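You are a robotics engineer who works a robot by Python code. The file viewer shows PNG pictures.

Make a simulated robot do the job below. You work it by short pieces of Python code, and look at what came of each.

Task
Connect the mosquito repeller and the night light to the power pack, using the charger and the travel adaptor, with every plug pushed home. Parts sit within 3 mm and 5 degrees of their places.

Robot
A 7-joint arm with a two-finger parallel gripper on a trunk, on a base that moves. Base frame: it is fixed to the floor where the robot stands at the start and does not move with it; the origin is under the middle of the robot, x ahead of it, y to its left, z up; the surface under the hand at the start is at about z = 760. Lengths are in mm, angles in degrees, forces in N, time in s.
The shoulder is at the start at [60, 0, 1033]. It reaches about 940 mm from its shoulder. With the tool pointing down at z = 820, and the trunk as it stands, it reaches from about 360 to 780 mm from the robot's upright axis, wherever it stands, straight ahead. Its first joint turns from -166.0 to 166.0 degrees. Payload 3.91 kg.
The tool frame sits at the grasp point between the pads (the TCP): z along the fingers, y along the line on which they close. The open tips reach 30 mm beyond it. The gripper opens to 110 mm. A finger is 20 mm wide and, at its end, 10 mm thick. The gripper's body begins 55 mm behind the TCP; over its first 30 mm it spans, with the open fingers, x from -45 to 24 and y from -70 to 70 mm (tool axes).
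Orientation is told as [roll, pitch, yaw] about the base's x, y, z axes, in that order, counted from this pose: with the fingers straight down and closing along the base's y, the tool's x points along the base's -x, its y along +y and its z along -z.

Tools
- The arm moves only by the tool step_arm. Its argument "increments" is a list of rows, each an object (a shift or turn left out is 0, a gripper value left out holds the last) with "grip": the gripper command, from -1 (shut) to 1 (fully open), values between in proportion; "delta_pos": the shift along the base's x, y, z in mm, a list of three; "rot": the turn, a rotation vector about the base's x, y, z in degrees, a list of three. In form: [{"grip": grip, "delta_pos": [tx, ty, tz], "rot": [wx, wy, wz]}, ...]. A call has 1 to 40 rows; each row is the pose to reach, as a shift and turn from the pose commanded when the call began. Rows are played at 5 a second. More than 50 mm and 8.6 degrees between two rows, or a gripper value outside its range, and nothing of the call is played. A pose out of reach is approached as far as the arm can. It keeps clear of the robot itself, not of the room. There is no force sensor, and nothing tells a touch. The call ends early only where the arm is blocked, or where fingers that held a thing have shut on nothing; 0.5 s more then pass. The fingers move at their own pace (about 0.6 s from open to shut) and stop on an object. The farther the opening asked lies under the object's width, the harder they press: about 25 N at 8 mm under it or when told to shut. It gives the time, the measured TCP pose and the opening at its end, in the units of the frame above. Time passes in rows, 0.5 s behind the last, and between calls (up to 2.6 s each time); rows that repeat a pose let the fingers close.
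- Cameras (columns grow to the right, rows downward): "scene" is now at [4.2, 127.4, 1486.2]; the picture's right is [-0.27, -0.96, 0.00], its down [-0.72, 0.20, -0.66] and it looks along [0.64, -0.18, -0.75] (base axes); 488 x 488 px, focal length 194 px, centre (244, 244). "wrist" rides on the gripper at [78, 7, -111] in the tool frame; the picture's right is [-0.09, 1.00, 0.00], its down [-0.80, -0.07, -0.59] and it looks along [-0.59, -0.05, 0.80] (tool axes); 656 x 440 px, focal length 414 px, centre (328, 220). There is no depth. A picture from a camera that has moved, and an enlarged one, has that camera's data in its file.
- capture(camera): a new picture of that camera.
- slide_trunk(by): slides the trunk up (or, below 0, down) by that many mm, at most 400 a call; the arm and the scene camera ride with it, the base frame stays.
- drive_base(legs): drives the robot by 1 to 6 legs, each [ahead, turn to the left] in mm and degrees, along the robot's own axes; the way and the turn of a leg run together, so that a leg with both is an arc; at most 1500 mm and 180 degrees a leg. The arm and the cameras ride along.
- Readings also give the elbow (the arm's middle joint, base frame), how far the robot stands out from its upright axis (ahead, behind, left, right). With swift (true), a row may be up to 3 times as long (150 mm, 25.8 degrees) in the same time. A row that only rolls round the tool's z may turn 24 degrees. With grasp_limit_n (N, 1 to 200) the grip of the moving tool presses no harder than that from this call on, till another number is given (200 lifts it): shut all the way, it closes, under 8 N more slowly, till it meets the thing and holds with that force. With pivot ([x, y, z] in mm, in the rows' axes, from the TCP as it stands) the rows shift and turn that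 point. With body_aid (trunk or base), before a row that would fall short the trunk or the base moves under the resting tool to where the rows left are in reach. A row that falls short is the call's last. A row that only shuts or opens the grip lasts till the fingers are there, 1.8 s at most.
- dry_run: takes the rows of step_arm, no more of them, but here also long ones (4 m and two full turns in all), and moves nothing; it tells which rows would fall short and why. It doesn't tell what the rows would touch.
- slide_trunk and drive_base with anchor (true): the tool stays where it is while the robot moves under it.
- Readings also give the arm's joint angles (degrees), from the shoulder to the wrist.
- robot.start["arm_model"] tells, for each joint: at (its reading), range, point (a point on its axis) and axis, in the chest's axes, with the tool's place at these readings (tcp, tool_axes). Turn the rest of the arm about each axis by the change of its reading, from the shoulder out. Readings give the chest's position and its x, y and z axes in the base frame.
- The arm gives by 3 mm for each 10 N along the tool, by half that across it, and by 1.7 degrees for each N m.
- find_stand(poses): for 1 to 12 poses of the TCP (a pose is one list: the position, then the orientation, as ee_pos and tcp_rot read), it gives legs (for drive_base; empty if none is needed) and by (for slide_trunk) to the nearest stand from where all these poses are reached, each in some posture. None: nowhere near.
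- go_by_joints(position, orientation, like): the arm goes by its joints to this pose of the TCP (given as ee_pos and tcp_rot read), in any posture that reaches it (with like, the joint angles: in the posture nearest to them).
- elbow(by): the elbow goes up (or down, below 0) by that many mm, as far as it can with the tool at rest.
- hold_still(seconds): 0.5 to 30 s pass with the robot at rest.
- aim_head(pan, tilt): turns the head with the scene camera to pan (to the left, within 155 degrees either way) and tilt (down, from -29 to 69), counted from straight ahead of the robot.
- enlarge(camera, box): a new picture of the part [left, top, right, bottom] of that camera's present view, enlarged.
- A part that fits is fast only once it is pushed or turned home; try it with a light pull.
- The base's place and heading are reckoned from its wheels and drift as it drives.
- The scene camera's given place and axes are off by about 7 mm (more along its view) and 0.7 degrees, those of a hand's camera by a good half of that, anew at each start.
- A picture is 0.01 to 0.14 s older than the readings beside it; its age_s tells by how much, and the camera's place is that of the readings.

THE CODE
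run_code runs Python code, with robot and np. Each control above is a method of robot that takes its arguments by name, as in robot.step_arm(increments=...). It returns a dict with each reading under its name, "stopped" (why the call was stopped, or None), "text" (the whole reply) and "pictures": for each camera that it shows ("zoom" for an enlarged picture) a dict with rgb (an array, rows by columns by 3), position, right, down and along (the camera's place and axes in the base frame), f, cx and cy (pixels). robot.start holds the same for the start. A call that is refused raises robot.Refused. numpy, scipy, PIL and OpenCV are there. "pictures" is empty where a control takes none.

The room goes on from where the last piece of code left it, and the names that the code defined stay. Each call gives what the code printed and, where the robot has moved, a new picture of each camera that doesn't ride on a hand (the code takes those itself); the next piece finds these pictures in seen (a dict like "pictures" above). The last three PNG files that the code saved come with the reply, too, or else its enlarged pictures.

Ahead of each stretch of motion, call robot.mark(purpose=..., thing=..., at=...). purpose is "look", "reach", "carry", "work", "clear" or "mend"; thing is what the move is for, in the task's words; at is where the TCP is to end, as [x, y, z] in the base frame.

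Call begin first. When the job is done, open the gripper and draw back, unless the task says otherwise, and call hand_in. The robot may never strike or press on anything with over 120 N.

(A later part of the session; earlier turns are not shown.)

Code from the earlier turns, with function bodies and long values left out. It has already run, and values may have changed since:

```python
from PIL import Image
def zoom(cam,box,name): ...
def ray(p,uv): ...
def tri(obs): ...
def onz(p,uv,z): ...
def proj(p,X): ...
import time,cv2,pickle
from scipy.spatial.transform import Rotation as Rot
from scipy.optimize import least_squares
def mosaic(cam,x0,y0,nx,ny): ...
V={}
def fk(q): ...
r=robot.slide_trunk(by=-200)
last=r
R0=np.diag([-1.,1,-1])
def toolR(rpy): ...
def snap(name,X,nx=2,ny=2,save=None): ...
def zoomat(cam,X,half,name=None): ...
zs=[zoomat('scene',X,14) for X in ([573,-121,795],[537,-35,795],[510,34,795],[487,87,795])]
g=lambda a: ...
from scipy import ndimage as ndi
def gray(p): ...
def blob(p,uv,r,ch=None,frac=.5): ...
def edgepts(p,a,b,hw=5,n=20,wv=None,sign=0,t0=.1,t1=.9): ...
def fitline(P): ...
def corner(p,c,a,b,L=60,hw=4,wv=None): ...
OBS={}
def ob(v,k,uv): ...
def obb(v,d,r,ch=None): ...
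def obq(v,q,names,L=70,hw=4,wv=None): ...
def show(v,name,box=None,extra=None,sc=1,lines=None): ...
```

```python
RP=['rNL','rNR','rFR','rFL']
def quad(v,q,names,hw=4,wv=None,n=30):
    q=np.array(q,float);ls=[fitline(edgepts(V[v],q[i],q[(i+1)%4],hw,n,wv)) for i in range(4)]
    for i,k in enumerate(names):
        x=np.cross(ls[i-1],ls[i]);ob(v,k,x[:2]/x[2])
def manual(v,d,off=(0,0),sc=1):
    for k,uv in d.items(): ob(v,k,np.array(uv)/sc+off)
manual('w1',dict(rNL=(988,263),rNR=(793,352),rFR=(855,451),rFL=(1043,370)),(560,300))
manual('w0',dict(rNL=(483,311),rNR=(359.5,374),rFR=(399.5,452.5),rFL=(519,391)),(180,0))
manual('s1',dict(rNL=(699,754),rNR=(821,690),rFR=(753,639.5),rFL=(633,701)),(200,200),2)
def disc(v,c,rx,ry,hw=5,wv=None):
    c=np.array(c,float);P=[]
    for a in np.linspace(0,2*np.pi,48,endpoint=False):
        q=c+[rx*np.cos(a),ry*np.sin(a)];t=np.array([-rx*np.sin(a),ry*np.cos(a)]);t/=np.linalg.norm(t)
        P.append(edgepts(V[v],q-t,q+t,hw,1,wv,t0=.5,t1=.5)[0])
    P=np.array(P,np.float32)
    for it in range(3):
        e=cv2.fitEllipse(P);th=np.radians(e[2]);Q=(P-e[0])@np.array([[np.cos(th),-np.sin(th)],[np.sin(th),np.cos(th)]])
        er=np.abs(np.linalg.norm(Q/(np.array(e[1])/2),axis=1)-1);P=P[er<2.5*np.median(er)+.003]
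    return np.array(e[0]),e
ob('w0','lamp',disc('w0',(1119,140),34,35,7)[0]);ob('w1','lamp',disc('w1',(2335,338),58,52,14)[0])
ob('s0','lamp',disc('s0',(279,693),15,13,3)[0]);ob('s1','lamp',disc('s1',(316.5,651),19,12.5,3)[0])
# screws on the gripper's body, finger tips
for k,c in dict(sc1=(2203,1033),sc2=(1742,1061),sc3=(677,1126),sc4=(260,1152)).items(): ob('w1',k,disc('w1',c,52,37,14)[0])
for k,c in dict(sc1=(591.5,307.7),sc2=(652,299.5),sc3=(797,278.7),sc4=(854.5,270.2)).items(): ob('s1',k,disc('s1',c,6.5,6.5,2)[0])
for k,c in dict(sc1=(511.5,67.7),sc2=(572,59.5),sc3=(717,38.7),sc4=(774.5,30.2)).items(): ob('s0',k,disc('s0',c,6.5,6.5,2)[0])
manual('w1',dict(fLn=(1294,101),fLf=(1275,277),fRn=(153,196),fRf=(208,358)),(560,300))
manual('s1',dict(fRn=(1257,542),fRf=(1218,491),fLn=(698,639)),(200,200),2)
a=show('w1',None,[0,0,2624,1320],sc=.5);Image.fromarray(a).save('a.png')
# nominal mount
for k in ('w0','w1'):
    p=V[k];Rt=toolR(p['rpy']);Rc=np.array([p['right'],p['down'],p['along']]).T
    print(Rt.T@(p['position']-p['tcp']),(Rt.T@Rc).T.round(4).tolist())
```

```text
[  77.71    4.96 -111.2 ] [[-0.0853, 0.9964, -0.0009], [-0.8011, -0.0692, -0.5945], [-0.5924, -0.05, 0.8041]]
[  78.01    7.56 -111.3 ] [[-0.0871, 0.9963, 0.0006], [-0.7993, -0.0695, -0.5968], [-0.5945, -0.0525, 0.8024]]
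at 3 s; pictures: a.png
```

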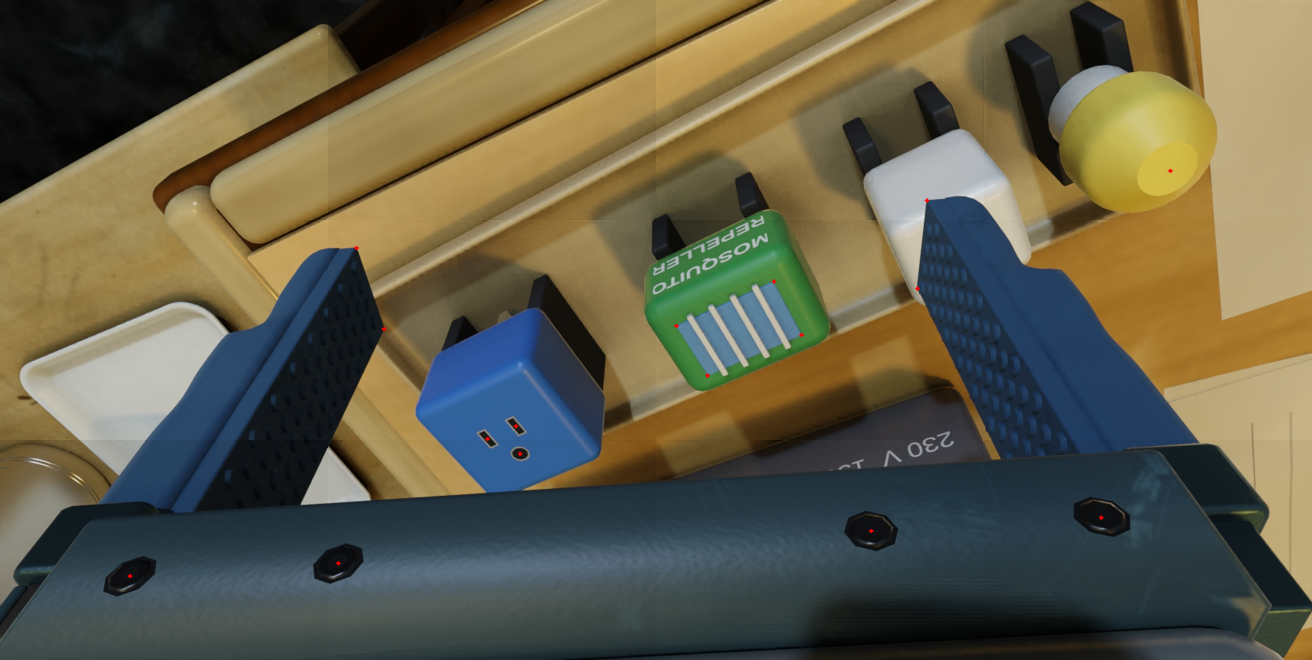

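```python
ob('w1','lamp',(2335,338))
PAR={};PRI={}
def par(k,v,s):
    v=np.atleast_1d(np.array(v,float));PAR[k]=v.copy();PRI[k]=(v.copy(),np.broadcast_to(np.array(s,float),v.shape).copy())
def rv(v): return Rot.from_rotvec(np.radians(v)).as_matrix()
def Rz(a): return rv([0,0,a])
def ortho(M): u,_,vt=np.linalg.svd(M);return u@vt
RW=ortho(np.array([[-0.0862,0.9963,0],[-0.8002,-0.0693,-0.5957],[-0.5935,-0.0513,0.8033]]).T)
RS=ortho(np.array([V['s0']['right'],V['s0']['down'],V['s0']['along']]).T)
par('wc',[77.9,6.7,-111.2,0,0,0],[3,3,3,.4,.4,.4]);par('scn',[4.2,127.4,0,0,0,0],[7,7,7,.7,.7,.7]);par('foc',[1,1],.002)
par('screw',[24,-62,50,30],[5,20,20,20]);par('fing',[10,55,30],[.4,.4,.5])
par('pack',[707,3,838,0,0,19],[50,50,50,.05,.05,20]);par('packd',[50,85,-11,45,22.2,11.1,0,-45,9.5],[9,9,9,9,.3,.2,9,9,.2])
par('ad',[573,-118,828,0,0,22],[50,50,50,.05,.05,20]);par('add',[-4,6.35,11.9],[5,.1,.3]);par('adb',[24,24,36,4],[5,5,9,2])
par('rep',[537,-30,822,0,0,22],[50,50,50,.05,.05,20]);par('repd',[11,17],5);par('repb',[19,25,32,6],[5,5,9,2])
par('ch',[510,39,828,0,0,22],[50,50,50,.05,.05,5]);par('chd',[0,2.9,6.6],[.5,1,1]);par('chb',[17,17,38,4],[5,5,9,2])
par('lamp',[487,92,832,0,0,22],[50,50,50,.05,.05,5])
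STOP={}
def stop(i,tcp,rpy,camz,objs=None,sig=.6):
    par(f't{i}',list(tcp)+[0,0,0],[sig]*3+[.07]*3);par(f'z{i}',[camz],.5)
    STOP[str(i)]=dict(R=toolR(rpy),objs=dict(objs or {}))
stop(0,[456.2,-55.6,1144.2],[0,0,-.1],1486.4);stop(1,[456.6,-55.6,944.7],[0,0,-.1],1286.9)
def Ttool(P,i): t=P[f't{i}'];return rv(t[3:])@STOP[i]['R'],t[:3]
def cam(v,P=None):
    P=P or PAR;p=V[v];i=v[1:].split('_')[0]
    if v[0]=='w':
        R,t=Ttool(P,i);c=P['wc'];Rc=R@rv(c[3:])@RW;o=t+R@c[:3];f=p['f']*P['foc'][0]
    else:
        c=P['scn'];Rc=rv(c[3:])@RS;o=c[:3]+[0,0,P[f'z{i}'][0]];f=p['f']*P['foc'][1]
    return dict(position=o,right=Rc[:,0],down=Rc[:,1],along=Rc[:,2],f=f,cx=p['cx'],cy=p['cy'],rgb=p['rgb'])
def Tobj(P,i,o):
    if o=='tool': return Ttool(P,i)
    k=STOP[i]['objs'].get(o,o);q=P[k];R=rv([q[3],q[4],0])@Rz(q[5]);t=q[:3]
    if '@' in k:
        Rt,tt=Ttool(P,i);Rh=Rt@R0;return Rh@R,tt+Rh@t
    return R,t
def feats(P):
    a,b,ux,uy,ud,uw,ex,ey,ew=P['packd'];ax,aw,ag=P['add'];ra,rb=P['repd'];cx,ca,cb=P['chd'];sx,sz,s1,s2=P['screw'];fx,fy,fz=P['fing']
    F={}
    for o,d in dict(pack=dict(pNL=(-a,b,0),pNR=(-a,-b,0),pFL=(a,b,0),pFR=(a,-b,0),ukE=(ux+ud,uy,0),ukL=(ux,uy+uw,0),ukR=(ux,uy-uw,0),euL=(ex,ey+ew,0),euR=(ex,ey-ew,0)),
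      ad=dict(adL=(ax,aw,0),adR=(ax,-aw,0),adG=(ax+ag,0,0)),rep=dict(rNL=(-ra,rb,0),rNR=(-ra,-rb,0),rFR=(ra,-rb,0),rFL=(ra,rb,0)),
      ch=dict(usb=(cx,0,0),uNL=(cx-ca,cb,0),uNR=(cx-ca,-cb,0),uFR=(cx+ca,-cb,0),uFL=(cx+ca,cb,0)),lamp=dict(lamp=(0,0,0)),
      tool=dict(sc1=(sx,s1,sz),sc2=(sx,s2,sz),sc3=(sx,-s2,sz),sc4=(sx,-s1,sz),fLn=(fx,fy,fz),fLf=(-fx,fy,fz),fRn=(fx,-fy,fz),fRf=(-fx,-fy,fz))).items():
        for k,x in d.items(): F[k]=(o,np.array(x,float))
    for k,o in FREE.items(): F[k]=(o,P['pt'+k])
    return F
FREE={};SIL={};SIGK={'lamp':1.2,'fLn':2,'fLf':2,'fRn':2,'fRf':2,'rNL':1,'rNR':1,'rFL':1,'rFR':1,'sc1':1,'sc2':1,'sc3':1,'sc4':1}
def boxedges(b):
    a,bb,h,r=b;C=np.array([[sx*(a-r),sy*(bb-r),z] for sx in(-1,1) for sy in(-1,1) for z in(-r,-h+r)])
    E=[(i,j) for i in range(8) for j in range(i) if bin(i^j).count('1')==1]
    return C,C[[e[0] for e in E]],C[[e[1] for e in E]]
def rays(c,uv):
    d=c['along']+np.outer((uv[:,0]-c['cx'])/c['f'],c['right'])+np.outer((uv[:,1]-c['cy'])/c['f'],c['down'])
    return d/np.linalg.norm(d,axis=1)[:,None]
def silres(P,v,o,uv,c=None):
    c=c or cam(v,P);R,t=Tobj(P,v[1:].split('_')[0],o);O=R.T@(c['position']-t);D=rays(c,uv)@R
    _,A,B=boxedges(P[o+'b']);A=A-O;B=B-O
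    a=A[None]-(D@A.T)[...,None]*D[:,None];b=B[None]-(D@B.T)[...,None]*D[:,None];e=b-a
    s=np.clip(-(a*e).sum(-1)/((e*e).sum(-1)+1e-9),0,1)
    return np.linalg.norm(a+s[...,None]*e,axis=-1).min(1)-P[o+'b'][3]
EXTRA=[]
def resid(P,views=None,det=False):
    F=feats(P);out={};C={};T={}
    for (v,k),uv in OBS.items():
        if views and v not in views: continue
        i=v[1:].split('_')[0]
        if v not in C: C[v]=cam(v,P)
        o,x=F[k]
        if (i,o) not in T: T[i,o]=Tobj(P,i,o)
        R,t=T[i,o];out[v,k]=(proj(C[v],R@x+t)-uv)/(SIGK.get(k,.5)*(1 if v[0]=='w' else .7))
    for (v,o),uv in SIL.items():
        if views and v not in views: continue
        if v not in C: C[v]=cam(v,P)
        out[v,o,'sil']=silres(P,v,o,uv,C[v])/(.3 if v[0]=='w' else .5)
    for j,f in enumerate(EXTRA): out['x',j]=np.atleast_1d(f(P))
    return out if det else np.concatenate(list(out.values()))
def solve(keys=None,views=None,quiet=False,pr=None):
    keys=keys or list(PAR);n=np.cumsum([0]+[len(PAR[k]) for k in keys])
    def un(x): P=dict(PAR);P.update({k:x[n[i]:n[i+1]] for i,k in enumerate(keys)});return P
    m=np.concatenate([PRI[k][0] for k in keys]);s=np.concatenate([PRI[k][1] for k in keys])
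    def fun(x):
        r=resid(un(x),views);r=np.sign(r)*np.sqrt(8*(np.sqrt(1+r*r/4)-1))
        return np.r_[r,(x-m)/s]
    sol=least_squares(fun,np.concatenate([PAR[k] for k in keys]),x_scale='jac',max_nfev=60,ftol=1e-6)
    PAR.update(un(sol.x));sd=np.sqrt(np.diag(np.linalg.inv(sol.jac.T@sol.jac)))
    if not quiet:
        print('cost',round(sol.cost,1),len(sol.fun))
        for i,k in enumerate(keys):
            if pr is None or k in pr: print(k,PAR[k] if k!='foc' else (PAR[k]-1)*1000,'+-',sd[n[i]:n[i+1]])
        print({k:round(float(np.sqrt(np.mean(r**2))),1) for k,r in resid(PAR,views,True).items() if np.sqrt(np.mean(r**2))>(1.8 if len(k)==2 else .8)})
solve()
```

```text
cost 21.9 240
wc [  81.58   10.68 -115.88    0.1     0.04    0.24] +- [0.44 0.12 0.76 0.04 0.1  0.06]
scn [  4.29 126.08  -8.24  -0.5   -0.     0.01] +- [1.73 1.07 1.56 0.03 0.08 0.09]
foc [ 0.35 -0.04] +- [0. 0.]
screw [ 22.92 -63.33  45.78  25.14] +- [0.38 0.71 0.18 0.11]
fing [ 9.67 55.56 30.09] +- [0.11 0.23 0.49]
pack [699.06  -0.08 849.59   0.     0.01  19.97] +- [1.05 0.6  1.09 0.05 0.05 0.09]
packd [ 48.04  84.95  -7.04  44.83  22.15  11.09   0.27 -45.     9.49] +- [0.17 0.23 0.13 0.15 0.16 0.07 0.16 0.17 0.08]
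ad [ 571.24 -118.19  829.78    0.      0.     23.64] +- [4.63 2.07 1.06 0.05 0.05 0.34]
add [-4.02  6.34 11.88] +- [4.98 0.05 0.1 ]
adb [24. 24. 36.  4.] +- [5. 5. 9. 2.]
rep [533.22 -31.33 825.78  -0.01  -0.    23.11] +- [0.76 0.49 1.07 0.05 0.05 0.22]
repd [11.94 17.94] +- [0.09 0.09]
repb [19. 25. 32.  6.] +- [5. 5. 9. 2.]
ch [503.21  37.34 835.96  -0.     0.    22.  ] +- [0.87 0.57 1.05 0.05 0.05 5.  ]
chd [-0.   2.9  6.6] +- [0.5 1.  1. ]
chb [17. 17. 38.  4.] +- [5. 5. 9. 2.]
lamp [480.34  89.21 839.95   0.    -0.    22.  ] +- [0.72 0.64 1.08 0.05 0.05 5.  ]
t0 [ 456.33  -55.62 1144.15    0.      0.01    0.02] +- [0.47 0.43 0.5  0.04 0.05 0.06]
z0 [1486.2] +- [0.43]
t1 [456.47 -55.57 944.81   0.02  -0.01  -0.02] +- [0.47 0.43 0.5  0.05 0.05 0.06]
z1 [1287.06] +- [0.43]
{('s0', 'lamp'): 2.8}
at 3 s; pictures: none, as the robot has not moved
```

```python
from scipy.spatial import ConvexHull
def outline(v,o,P=None):
    P=P or PAR;c=cam(v,P);R,t=Tobj(P,v[1:].split('_')[0],o);C,_,_=boxedges(P[o+'b']);r=P[o+'b'][3];pts=[]
    for x in C@R.T+t:
        d=x-c['position'];d/=np.linalg.norm(d);u=np.cross(d,[0,0,1.]);u/=np.linalg.norm(u);w=np.cross(d,u);a=np.linspace(0,2*np.pi,36)
        pts.append(proj(c,x+r*(np.outer(np.cos(a),u)+np.outer(np.sin(a),w))))
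    pts=np.vstack(pts);h=ConvexHull(pts).vertices;return pts[np.r_[h,h[0]]]
WV={'ad':(-1,-.2,1),'rep':(-1,1.1,-.1),'ch':(0,0,1)}
def findsil(v,o,hw,n=60,keep=None,wv=None):
    L=outline(v,o);s=np.r_[0,np.cumsum(np.linalg.norm(np.diff(L,axis=0),axis=1))];out=[];H,W=V[v]['rgb'].shape[:2]
    at=lambda u:np.array([np.interp(u%s[-1],s,L[:,0]),np.interp(u%s[-1],s,L[:,1])])
    for u in np.linspace(0,s[-1],n,endpoint=False):
        q=at(u)
        if not(hw+4<q[0]<W-hw-4 and hw+4<q[1]<H-hw-4) or (keep and not keep(q)): continue
        out.append(edgepts(V[v],at(u-1),at(u+1),hw,1,wv or WV[o],1,.5,.5)[0])
    SIL[v,o]=np.array(out)
UP=['uNL','uNR','uFR','uFL']
quad('w0',[(913,230),(860,257),(869,280),(922,253)],UP,3)
quad('s1',[(421.5,610),(445.5,597.5),(436,588.5),(412,601)],UP,2)
for k in UP: SIGK[k]=1
OBS.pop(('s0','lamp'))
PAR['chb'][:]=[16,16,46,4];PAR['repb'][:]=[20,26,36,6]
for hw in (14,8,3):
    for v in ('w0','w1','s0','s1'):
        for o in ('ad','rep','ch'):
            if (v,o)==('w1','ch'): continue
            findsil(v,o,hw*{'w0':1,'w1':2}.get(v,.6),keep=(lambda q:q[1]<950) if v=='w1' else None)
    solve(['ad','add','adb','rep','repb','ch','chb','chd'],quiet=hw>3)
ims=[show('w1',None,[800,380,1700,1000],lines=[outline('w1',o) for o in('ad','rep')]),show('s1',None,[360,410,810,720],sc=2,lines=[outline('s1',o) for o in('ad','rep','ch')])]
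Image.fromarray(np.vstack(ims)).save('a.png')
```

```text
cost 183.2 845
ad [ 571.2  -118.38  829.5    -0.      0.01   23.59] +- [0.1  0.05 0.13 0.05 0.05 0.13]
add [-3.75  6.34 11.89] +- [0.08 0.05 0.09]
adb [27.05 25.68 39.71  5.39] +- [0.1  0.1  0.17 0.28]
rep [533.33 -31.54 825.35  -0.06   0.02  23.26] +- [0.09 0.04 0.15 0.05 0.05 0.13]
repb [21.64 27.16 35.6   6.38] +- [0.09 0.07 0.21 0.23]
ch [503.18  37.27 835.72   0.02   0.    23.72] +- [0.07 0.04 0.14 0.05 0.05 0.25]
chb [17.07 19.03 46.36  5.53] +- [0.1  0.06 0.27 0.25]
chd [0.16 2.89 6.67] +- [0.1  0.11 0.1 ]
{('w0', 'rNL'): 1.9, ('w0', 'ad', 'sil'): 1.2, ('w0', 'rep', 'sil'): 1.1, ('w1', 'rep', 'sil'): 1.6}
at 3 s; pictures: a.png
```

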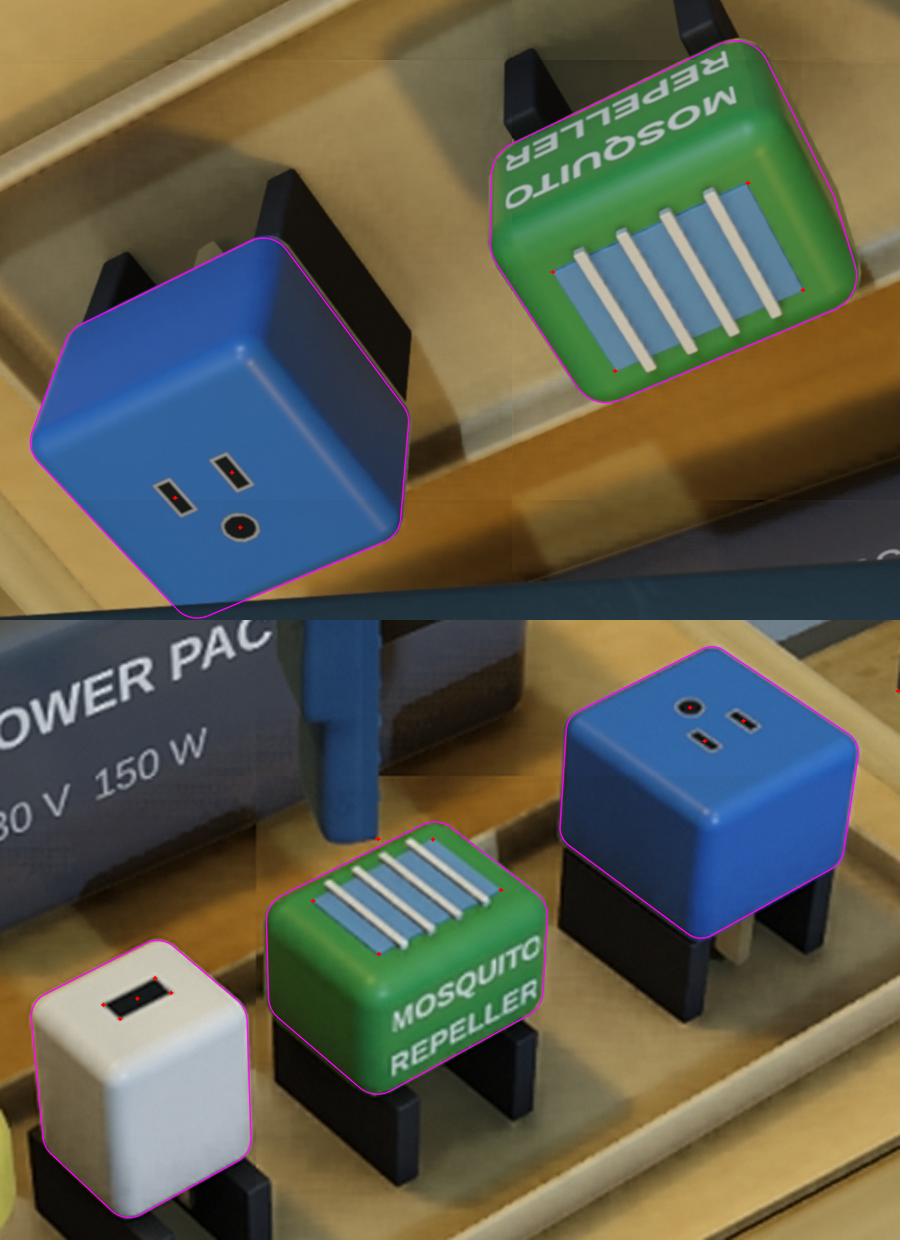

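```python
from scipy.special import comb
CMD=dict(p=np.array([456.5,-55.6,944.7]),R=toolR([0,0,-.1]),w=110.)
G=lambda w:float(np.clip(w/55-1,-1,1))
def bez(C,n=200):
    C=np.array(C,float);k=len(C)-1;t=np.linspace(0,1,n)[:,None]
    return sum(comb(k,i)*t**i*(1-t)**(k-i)*C[i] for i in range(k+1))
def ease(t,a=.25):
    t=np.clip(t,0,1);v=1/(1-a)
    return np.where(t<a,v*t*t/(2*a),np.where(t>1-a,1-v*(1-t)**2/(2*a),v*(t-a/2)))
def plan(path,n,R1=None,w1=None,rt=(0,1),wt=(0,.7),a=.25,ra=.12):
    path=np.array(path,float);s=np.r_[0,np.cumsum(np.linalg.norm(np.diff(path,axis=0),axis=1))]
    dv=np.zeros(3) if R1 is None else np.degrees(Rot.from_matrix(R1@CMD['R'].T).as_rotvec());rows=[]
    for t in np.arange(1,n+1)/n:
        u=ease(t,a)*s[-1];p=np.array([np.interp(u,s,path[:,j]) for j in range(3)])
        row=dict(delta_pos=(p-CMD['p']).tolist(),rot=(dv*ease((t-rt[0])/(rt[1]-rt[0]),ra)).tolist())
        if w1 is not None: row['grip']=G(CMD['w']+(w1-CMD['w'])*np.clip((t-wt[0])/(wt[1]-wt[0]),0,1))
        rows.append(row)
    return rows
def play(rows,**kw):
    global last
    r=robot.step_arm(increments=rows,**kw);last=r
    CMD['p']=CMD['p']+np.array(rows[-1].get('delta_pos',[0,0,0]));CMD['R']=rv(rows[-1].get('rot',[0,0,0]))@CMD['R']
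    for row in rows:
        if 'grip' in row: CMD['w']=(row['grip']+1)*55
    print('stopped:',r['stopped'],'| t',r['time_s'],'ee',r['ee_pos'],r['tcp_rot'],'w',r['width'],'cmd',CMD['p'],'q',r['joint angles'],'trunk',r['trunk travel left (down, up)'])
    if r['stopped']: print(r['text'])
    return r
g=np.array([571.2,-118.3,825.])
path=np.vstack([bez([CMD['p'],[g[0],g[1],935],g+[0,0,45]]),[g]])
rows=plan(path,28,toolR([0,0,-156.5]),78,rt=(0,.76),wt=(.3,.5),a=.2)
print(robot.dry_run(increments=rows)['text'])
for q in rows[16:]: print(CMD['p']+q['delta_pos'],round(q['rot'][2],1))
assert 'every row' in robot.dry_run(increments=rows)['text']
robot.mark(purpose='reach',thing='travel adaptor',at=g.tolist())
play(rows)
snap('s2',[600,-10,830],2,2,'a.png');snap('w2',g,4,3)
Image.fromarray(V['w2']['rgb']).resize((1312,660),Image.LANCZOS).save('b.png')
print(V['s2']['position'])
```

```text
every row is in reach
[ 563.32 -113.99  900.28] -131.3
[ 567.31 -116.17  892.07] -139.7
[ 569.91 -117.6   883.16] -147.9
[ 571.1  -118.24  873.87] -153.7
[ 571.2  -118.3   864.47] -156.3
[ 571.2  -118.3   855.08] -156.4
[ 571.2  -118.3   845.98] -156.4
[ 571.2  -118.3   838.43] -156.4
[ 571.2  -118.3   832.55] -156.4
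[ 571.2  -118.3   828.36] -156.4
[ 571.2  -118.3   825.84] -156.4
[ 571.2 -118.3  825. ] -156.4
stopped: None | t 8.8 ee [571.3, -119.2, 824.0] [-0.1, -0.1, -156.2] w 78.0 cmd [ 571.2 -118.3  825. ] q [-6.4, 27.7, -26.7, 92.5, 13.6, 63.3, 132.2] trunk [-278.0, 332.0]
[   4.3  127.4 1286.9]
at 9 s; pictures: scene, a.png, b.png
```

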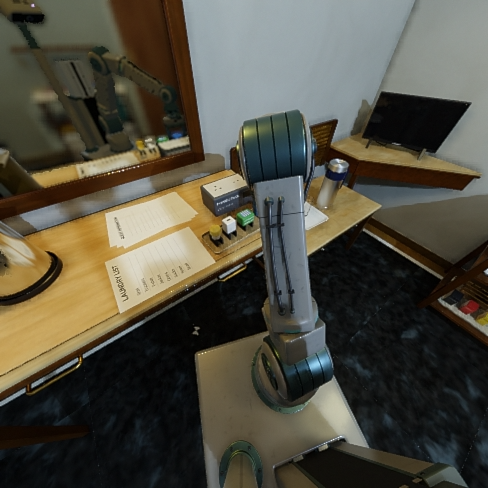

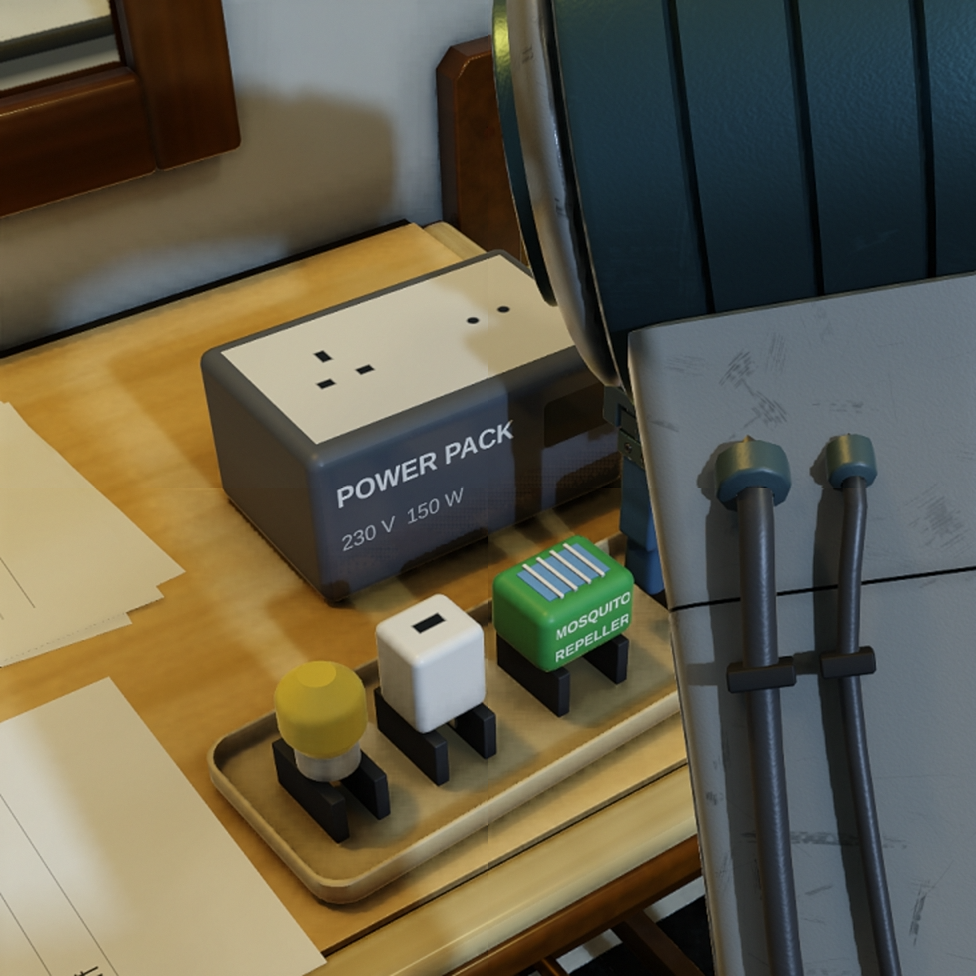

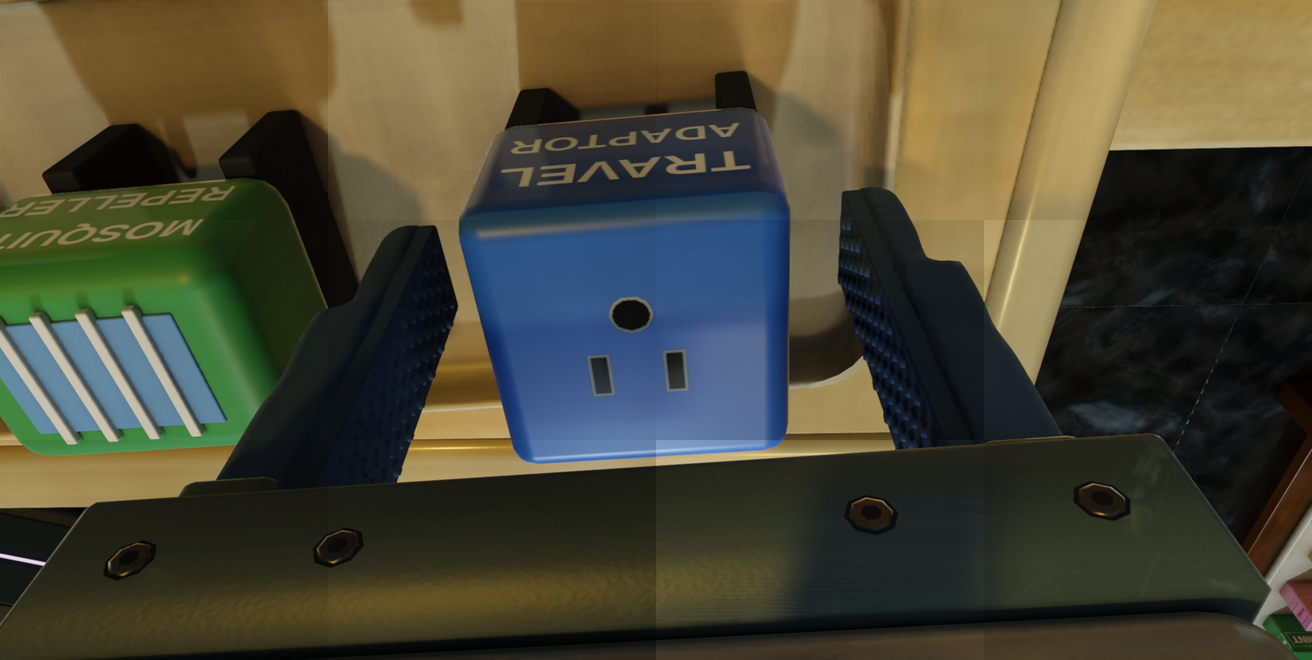

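```python
def rpyof(R): return Rot.from_matrix(R@R0).as_euler('xyz',degrees=True)
def newstop(i,objs=None,usecmd=True,sig=.6):
    w=V[f'w{i}'];Rr=toolR(last['tcp_rot']);Rc=ortho(np.array([w['right'],w['down'],w['along']]).T)@RW.T
    pc=w['position']-Rc@[77.9,6.7,-111.2]
    p=(2*np.array(last['ee_pos'])+pc+CMD['p'])/4 if usecmd else (2*np.array(last['ee_pos'])+pc)/3
    print('tcp by joints',pc,rpyof(Rc))
    stop(i,p,rpyof(ortho(2*Rr+Rc)),V[f's{i}']['position'][2],objs,sig);PRI[f't{i}'][1][3:]=.12
def pred(v,k):
    o,x=feats(PAR)[k];R,t=Tobj(PAR,v[1:].split('_')[0],o);return proj(cam(v),R@x+t)
newstop(2)
for k in ('adG','adL','adR','rNR','rFR'): print(k,pred('w2',k)/2)
def rimrect(v,q,hw=7):
    # centre of a rimmed slot: crossing of the diagonals of its outer edges
    q=np.array(q,float);ls=[fitline(edgepts(V[v],q[i],q[(i+1)%4],hw,12,(1,.3,0),1,.2,.8)) for i in range(4)]
    c=[np.cross(ls[i-1],ls[i]) for i in range(4)];x=np.cross(np.cross(c[0],c[2]),np.cross(c[1],c[3]));return x[:2]/x[2],[k[:2]/k[2] for k in c]
show('w2','a.png',[1100,540,1460,840],sc=3);show('w2','b.png',[0,560,560,920],sc=2);
```

```text
tcp by joints [ 570.83 -120.23  824.85] [  -0.16    0.05 -156.31]
adG [627.42 314.43]
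adL [597.77 375.35]
adR [672.44 370.32]
rNR [224.63 422.33]
rFR [168.77 314.58]
at 9 s; pictures: a.png, b.png
```

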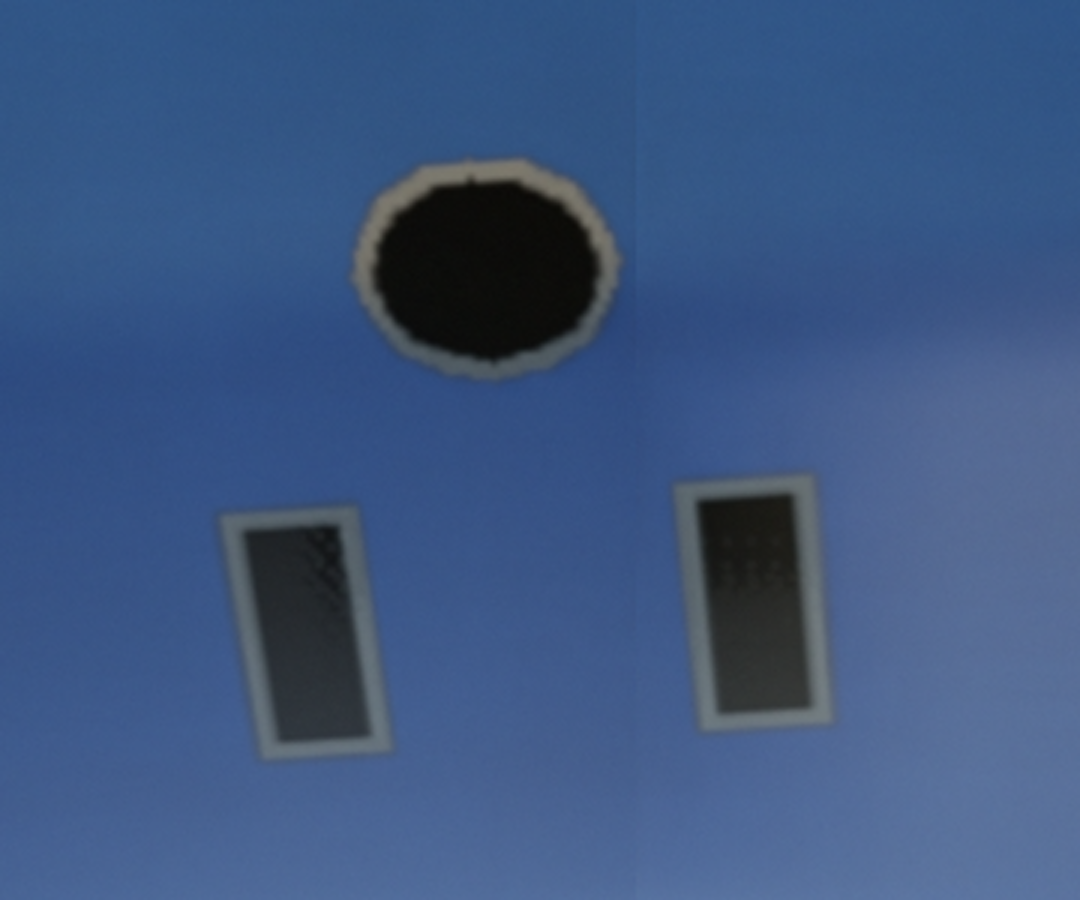

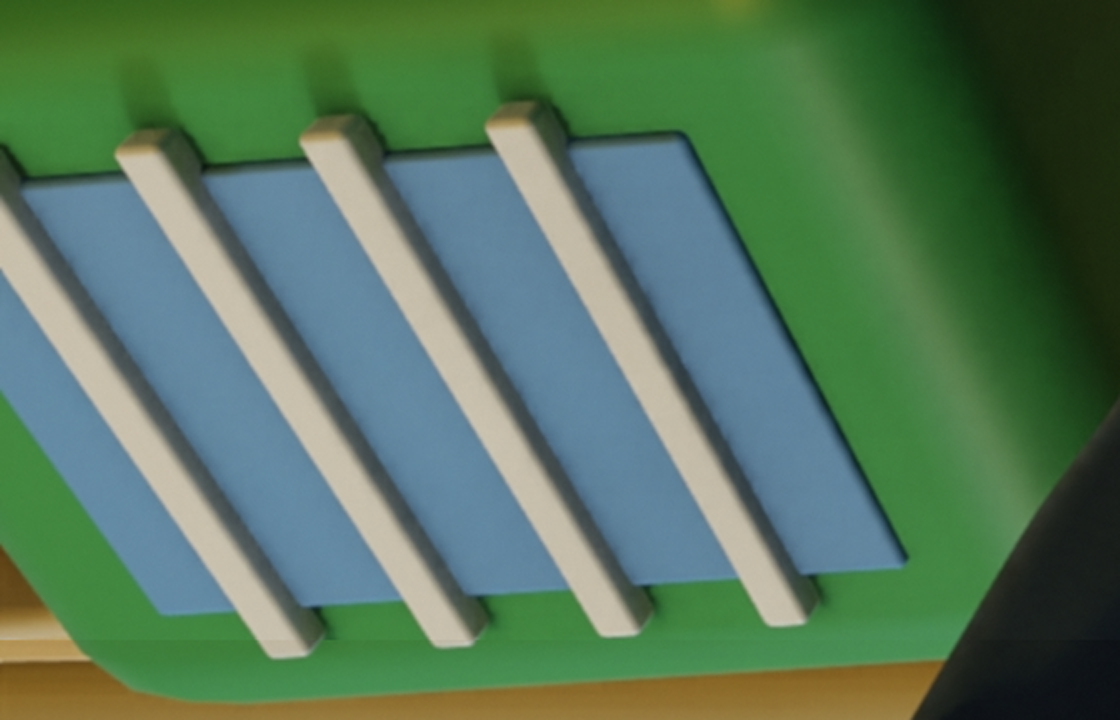

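```python
def holes_ad(v,hw=8):
    c=cam(v);R,t=Tobj(PAR,v[1:].split('_')[0],'ad');F=feats(PAR)
    for k in ('adL','adR'):
        x=F[k][1];q=proj(c,(x+np.array([[3.6,1.3,0],[3.6,-1.3,0],[-3.6,-1.3,0],[-3.6,1.3,0]]))@R.T+t)
        e1,e2=q[1]-q[0],q[2]-q[1]
        if e1[0]*e2[1]-e1[1]*e2[0]>0: q=q[::-1]
        ce,q=rimrect(v,q,hw);ce,q=rimrect(v,q,2);ob(v,k,ce)
    q=pred(v,'adG');r=np.linalg.norm(proj(c,(F['adG'][1]+[0,3,0])@R.T+t)-q)
    ob(v,'adG',blob(V[v],q,int(r*1.6),2))
manual('w2',dict(adG=(487,270),adL=(306,634),adR=(754,604)),(1100,540),3);print([OBS['w2',k] for k in('adG','adL','adR')])
manual('w2',dict(rFR=(681,138),rNR=(904,568),rNL=(160,616)),(0,560),2)
solve(['t2'],quiet=True);holes_ad('w2');print([OBS['w2',k] for k in('adG','adL','adR')])
findsil('w2','ad',14)
obb('s2',{k:pred('s2',k) for k in('ukE','ukL','ukR','euL','euR')},14);obb('s2',{'usb':pred('s2','usb')},20,2)
obq('s2',[pred('s2',k) for k in('pNL','pNR','pFR','pFL')],['pNL',None,'pFR','pFL'],55,3)
solve()
def rel(i,o,ref='tool'):
    i=str(i);R,t=Tobj(PAR,i,o);Rr,tr=Tobj(PAR,i,ref)
    if ref=='tool': Rr=Rr@R0
    return Rr.T@(t-tr),Rot.from_matrix(Rr.T@R).as_euler('zxy',degrees=True)[[1,2,0]]
print('ad in hand',rel(2,'ad'))
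def ik(p,R,q0,j1=None,chest=None):
    chest=np.array([0,-.5,834.5]) if chest is None else chest
    def f(q):
        t,Rq,_=fk(q);r=np.r_[t+chest-p,5*np.degrees(Rot.from_matrix(Rq@R.T).as_rotvec()),1e-3*(q-q0)]
        return r if j1 is None else np.r_[r,q[0]-j1]
    s=least_squares(f,np.array(q0,float));return s.x,np.array(fk(s.x)[2])+chest
camp=cam('s2')['position'];uk=Rz(PAR['pack'][5])@[0,45,0]+PAR['pack'][:3];eu=Rz(PAR['pack'][5])@[0,-45,0]+PAR['pack'][:3];print(uk,eu,last['elbow'])
for nm,X in (('uk',uk),('eu',eu)):
  for j1 in (-20,-5,10,25,40):
    q,Pj=ik(X+[0,0,70],toolR([0,0,20]),[j1,50,0,45,0,80,-15],j1);d=(X-camp)/np.linalg.norm(X-camp)
    print(nm,q,Pj[3],round(np.linalg.norm(np.cross(Pj[3]-camp,d))))
o,d=ray(cam('s2'),(510,200));print('elbow half width',np.linalg.norm(np.cross(np.array(last['elbow'])-o,d)))
```

```text
[array([1262.33,  630.  ]), array([1202.  ,  751.33]), array([1351.33,  741.33])]
[array([1262.16,  630.04]), array([1202.72,  751.82]), array([1351.61,  741.65])]
cost 191.0 1000
wc [  81.83   10.68 -115.72    0.1    -0.06    0.24] +- [0.37 0.11 0.7  0.04 0.07 0.05]
scn [  3.36 126.28  -8.65  -0.52  -0.11  -0.  ] +- [1.43 0.93 1.36 0.02 0.05 0.08]
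foc [-0.14  0.59] +- [0. 0.]
screw [ 23.06 -63.28  45.8   25.15] +- [0.33 0.66 0.17 0.09]
fing [ 9.68 55.57 30.09] +- [0.11 0.2  0.49]
pack [699.43  -0.27 849.99  -0.01  -0.01  19.95] +- [0.58 0.48 0.8  0.04 0.05 0.09]
packd [ 48.1   84.96  -7.03  44.8   22.17  11.09   0.31 -45.05   9.48] +- [0.13 0.18 0.11 0.12 0.14 0.06 0.14 0.14 0.07]
ad [ 571.59 -118.52  829.79   -0.02   -0.     23.57] +- [0.42 0.38 0.75 0.05 0.05 0.12]
add [-3.9   6.32 11.9 ] +- [0.06 0.03 0.06]
adb [27.16 25.86 39.9   5.85] +- [0.1  0.09 0.16 0.2 ]
rep [533.64 -31.66 825.53  -0.06   0.01  23.31] +- [0.41 0.38 0.76 0.05 0.05 0.13]
repd [11.95 17.89] +- [0.06 0.06]
repb [21.64 27.15 35.53  6.33] +- [0.1  0.09 0.22 0.23]
ch [503.61  37.17 835.82   0.01  -0.    23.7 ] +- [0.43 0.44 0.76 0.05 0.05 0.26]
chd [0.13 2.89 6.68] +- [0.1  0.11 0.1 ]
chb [17.04 19.02 46.32  5.48] +- [0.11 0.07 0.28 0.25]
lamp [480.69  89.34 839.57  -0.     0.    22.  ] +- [0.5  0.56 0.87 0.05 0.05 5.  ]
t0 [ 456.38  -55.75 1144.05    0.02    0.03   -0.01] +- [0.43 0.37 0.47 0.04 0.05 0.05]
z0 [1486.] +- [0.38]
t1 [456.53 -55.73 944.91  -0.     0.01   0.  ] +- [0.41 0.36 0.36 0.04 0.05 0.05]
z1 [1287.08] +- [0.32]
t2 [ 571.06 -118.94  824.47   -0.12    0.07    0.01] +- [0.5  0.39 0.45 0.09 0.1  0.07]
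z2 [1287.07] +- [0.32]
{('w1', 'rNL'): 1.9, ('w0', 'rNL'): 2.2, ('w0', 'ad', 'sil'): 1.2, ('w0', 'rep', 'sil'): 1.1, ('w1', 'rep', 'sil'): 1.6}
ad in hand (array([-0.64, -0.17,  5.33]), array([  0.06,   0.16, 179.79]))
[684.07  42.04 849.99] [714.78 -42.57 849.99] [270.1, 5.9, 1153.4]
uk [-20.    43.9  -36.8   51.83  24.53  90.51 -28.09] [ 335.73   75.7  1087.41] 19
uk [ -5.    40.29  -2.38  51.83   1.53  87.9  -16.86] [ 333.57   21.81 1099.97] 69
uk [ 10.    42.87  31.26  51.83 -20.68  89.76  -5.91] [ 341.27  -30.21 1091.07] 117
uk [ 23.8   62.32  89.98  52.02 -67.53 106.55  11.55] [ 383.13 -101.69 1011.07] 180
uk [ 25.1   62.    89.99  54.07 -66.75 105.48  12.29] [ 379.83 -108.57 1013.  ] 187
eu [-16.12  64.79 -89.97  37.54  73.98 109.53 -44.21] [400.68  58.57 996.44] 48
eu [ -5.    50.49 -27.66  36.04  21.11  96.46 -30.95] [ 374.71    9.36 1050.53] 28
eu [ 10.    49.69  19.82  36.05 -15.07  95.8  -18.42] [ 370.19  -42.21 1053.28] 79
eu [ 23.07  64.85  89.97  36.82 -74.28 109.78  -3.47] [ 391.25 -100.5   996.06] 134
eu [ 25.34  64.47  89.99  40.8  -72.74 108.37  -1.62] [ 386.04 -113.08  998.36] 147
elbow half width 53.727797250469344
at 9 s; pictures: none, as the robot has not moved
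```

```python
play([dict(grip=-1)])
assert 46<last['width']<54
h=np.array([uk[0],uk[1],916.])+Rz(20)@[.6,0,0]
p0=CMD['p'].copy()
path=np.vstack([[p0],bez([p0+[0,0,35],[p0[0],p0[1],950],[p0[0],p0[1],940],[h[0],h[1],950],h])])
rows=plan(path,32,toolR([0,0,19.95]),None,rt=(.24,.98),a=.2,ra=.1)
print(max(np.abs(np.diff([q['rot'][2] for q in rows]))),rows[-1]['rot'])
for q in rows[4:20:2]: print(Rz(-20)@(CMD['p']+q['delta_pos']-PAR['pack'][:3]),round(q['rot'][2],1))
d=robot.dry_run(increments=rows)['text'];print(d);assert 'every row' in d and rows[-1]['rot'][2]>0
robot.mark(purpose='carry',thing='travel adaptor',at=h.tolist())
play(rows)
def look(i,X=None):
    X=CMD['p']-[0,0,40] if X is None else X
    snap(f's{i}',X,2,2,'a.png');w=snap(f'w{i}',CMD['p']-[0,0,60],4,3)
    Image.fromarray(w['rgb']).resize((1312,660),Image.LANCZOS).save('b.png')
look(3)
```

```text
stopped: None | t 9.7 ee [572.4, -118.3, 824.3] [-0.1, -0.1, -156.5] w 51.7 cmd [ 571.2 -118.3  825. ] q [-6.4, 27.8, -26.8, 92.3, 13.7, 63.4, 132.5] trunk [-278.0, 332.0]
8.279373123123136 [0.0, 0.0, 176.45]
[-160.86  -67.06   -2.49] 0.0
[-160.85  -67.05   18.78] 0.0
[-160.17  -66.58   41.79] 3.0
[-155.52  -63.35   63.97] 17.7
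[-141.95  -53.94   79.46] 34.2
[-123.93  -41.43   86.26] 50.8
[-105.15  -28.41   89.04] 67.4
[-86.24 -15.28  89.84] 83.9
every row is in reach
stopped: None | t 16.5 ee [685.1, 42.1, 914.5] [-0.2, 0.1, 19.8] w 51.7 cmd [684.64  42.24 916.  ] q [-0.3, 40.4, 7.6, 52.6, -5.1, 87.3, -13.5] trunk [-278.0, 332.0]
at 16 s; pictures: scene, a.png, b.png
```

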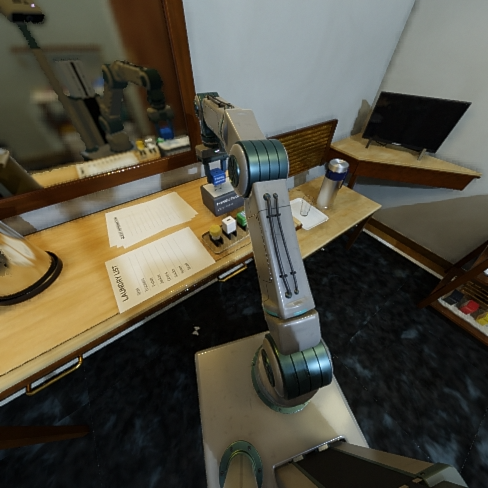

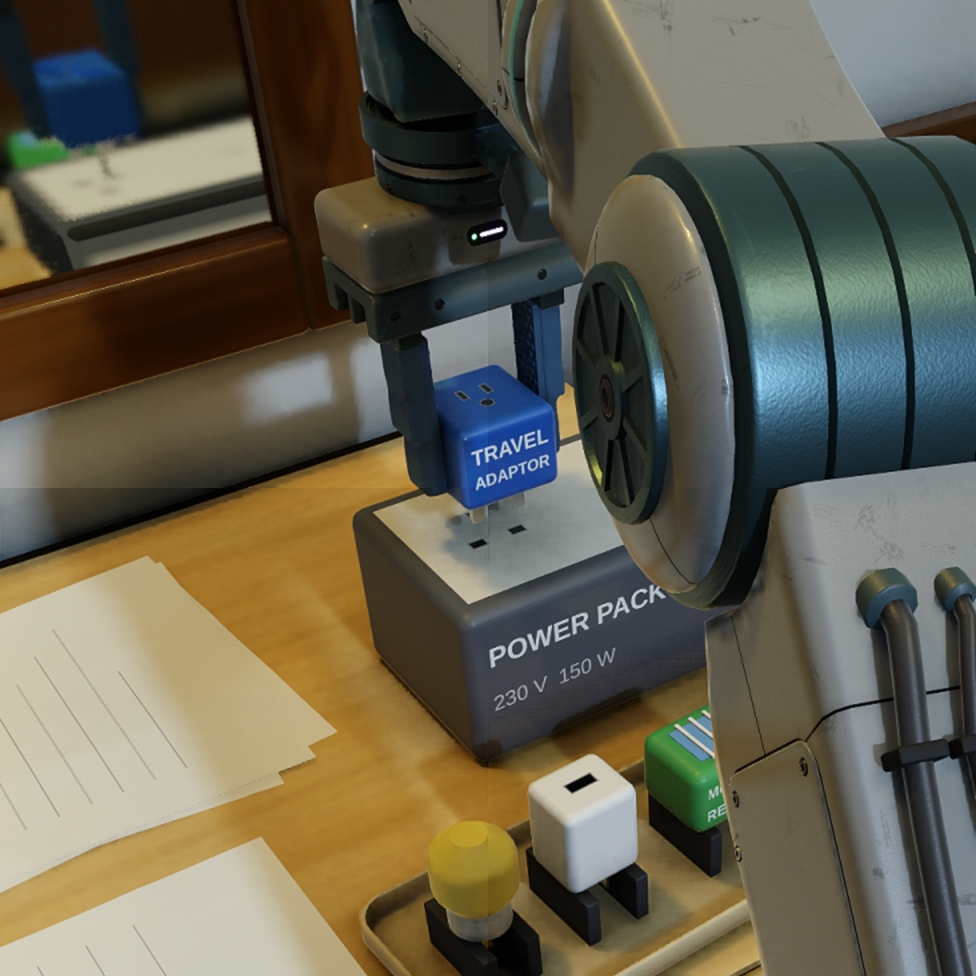

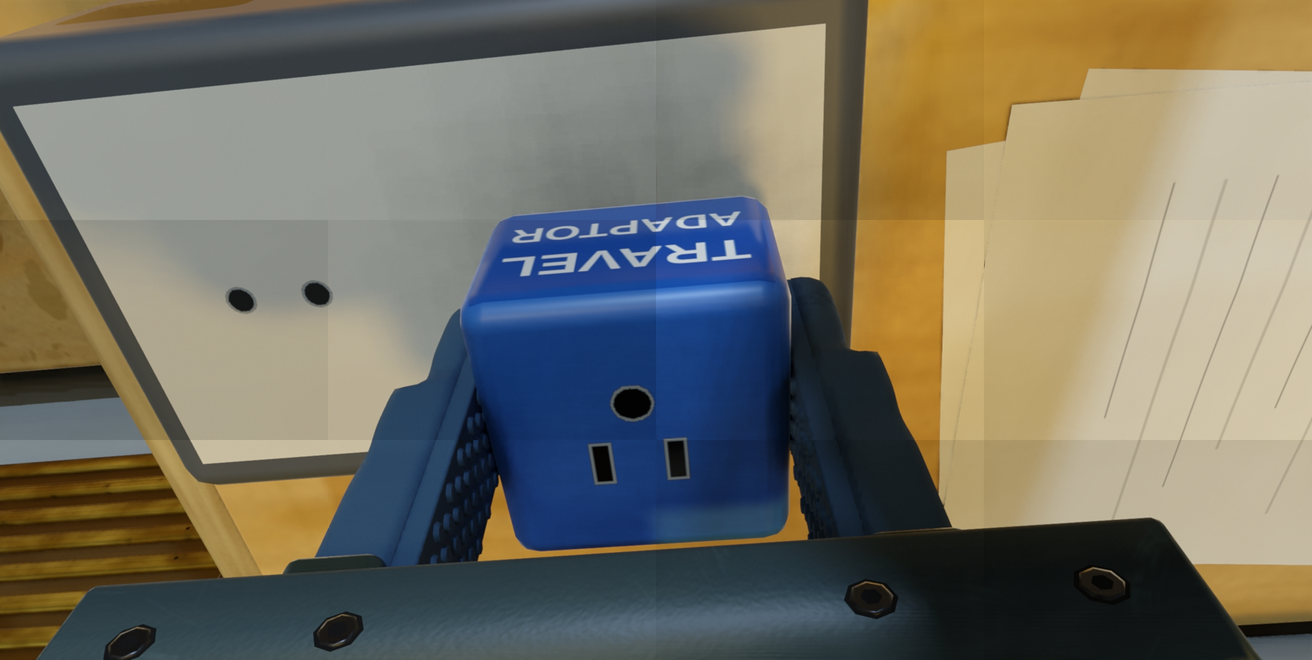

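```python
par('ad@1',[-.6,0,5.3,0,0,180],[1,.5,1,.3,.5,.3])
newstop(3,{'ad':'ad@1'})
PL=['pNL','pNR','pFR','pFL']
print({k:pred('w3',k)/2 for k in PL+['euL','euR']})
obq('w3',[(1651,47),(26,213),(405,928),(1635,840)],['pNL','pNR','pFR',None],250,6)
obb('w3',dict(euL=(634,587),euR=(482,599)),42)
holes_ad('w3')
solve(['t3','ad@1'],quiet=True)
findsil('w3','ad',8,80,keep=lambda q:q[1]<560 or q[1]>1040)
obb('s3',{k:pred('s3',k) for k in('ukL','ukR')},13);obb('s3',{'usb':pred('s3','usb')},20,2)
obb('s3',dict(adG=(487,403),adL=(461,395),adR=(486,387)),9,2)
OBS['s3','adL'],OBS['s3','adR']=OBS['s3','adR'],OBS['s3','adL']
obq('s3',[pred('s3',k) for k in PL],['pNL',None,None,'pFL'],45,3)
solve(pr=['wc','scn','pack','packd','ad@1','t3','add','adb'])
print('ad rel pack',rel(3,'ad','pack'))
def boxl(c,hx,hy,z0,z1):
    q=np.array([[hx,hy],[hx,-hy],[-hx,-hy],[-hx,hy],[hx,hy]])+c
    return [np.c_[q,np.full(5,z1)]]+[np.array([[*k,z0],[*k,z1]]) for k in q[:4]]
def pins(v,o,L):
    R,t=Tobj(PAR,v[1:].split('_')[0],o);return [proj(cam(v),l@R.T+t) for l in L]
def zoomtrue(v,X,half):
    i=v[1:].split('_')[0];b=V[v[0]+i];uv=proj(cam(v[0]+i),X);o,d=ray(b,uv)
    V[v]=zoomat(b['cam'],o+d*500,half);return V[v]
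zoomtrue('s3_z',uk+[-7,-2,8],7)
L=boxl([7.4,11.1],2,3.17,-40,-57.7)+boxl([7.4,-11.1],2,3.17,-40,-57.7)
Image.fromarray(np.hstack([show('s3_z',None,sc=1.5),show('s3_z',None,sc=1.5,lines=pins('s3_z','ad',L),extra=[pred('s3_z',k) for k in('ukL','ukR')])])).save('a.png')
```

```text
tcp by joints [682.75  40.82 914.4 ] [-0.12  0.23 19.73]
{'pNL': array([822.58,  18.5 ]), 'pNR': array([  4.36, 101.76]), 'pFR': array([197.84, 462.47]), 'pFL': array([813.3 , 417.22]), 'euL': array([312.07, 291.88]), 'euR': array([235.86, 298.4 ])}
cost 202.0 1092
wc [  82.14   10.66 -116.09    0.08   -0.07    0.22] +- [0.32 0.1  0.58 0.03 0.06 0.05]
scn [  2.5  126.55  -7.77  -0.52  -0.1    0.03] +- [1.31 0.87 1.2  0.02 0.05 0.07]
pack [699.76   0.18 849.8   -0.    -0.03  20.01] +- [0.45 0.37 0.66 0.04 0.04 0.07]
packd [ 48.08  85.03  -7.04  44.82  22.17  11.1    0.12 -45.12   9.5 ] +- [0.09 0.15 0.1  0.11 0.13 0.06 0.06 0.09 0.04]
add [-3.94  6.33 11.94] +- [0.05 0.02 0.05]
adb [27.17 25.92 39.93  5.88] +- [0.09 0.08 0.15 0.19]
ad@1 [  0.12  -0.04   5.49   0.12   0.5  179.94] +- [0.25 0.05 0.54 0.17 0.19 0.15]
t3 [684.11  41.17 915.13   0.03  -0.     0.01] +- [0.41 0.38 0.36 0.07 0.07 0.06]
{('w1', 'rNL'): 1.9, ('w0', 'rNL'): 2.2, ('w0', 'ad', 'sil'): 1.2, ('w0', 'rep', 'sil'): 1.1, ('w1', 'rep', 'sil'): 1.6}
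ad rel pack (array([-0.52, 43.83, 70.83]), array([ -0.02,   0.66, 179.71]))
at 16 s; pictures: a.png
```

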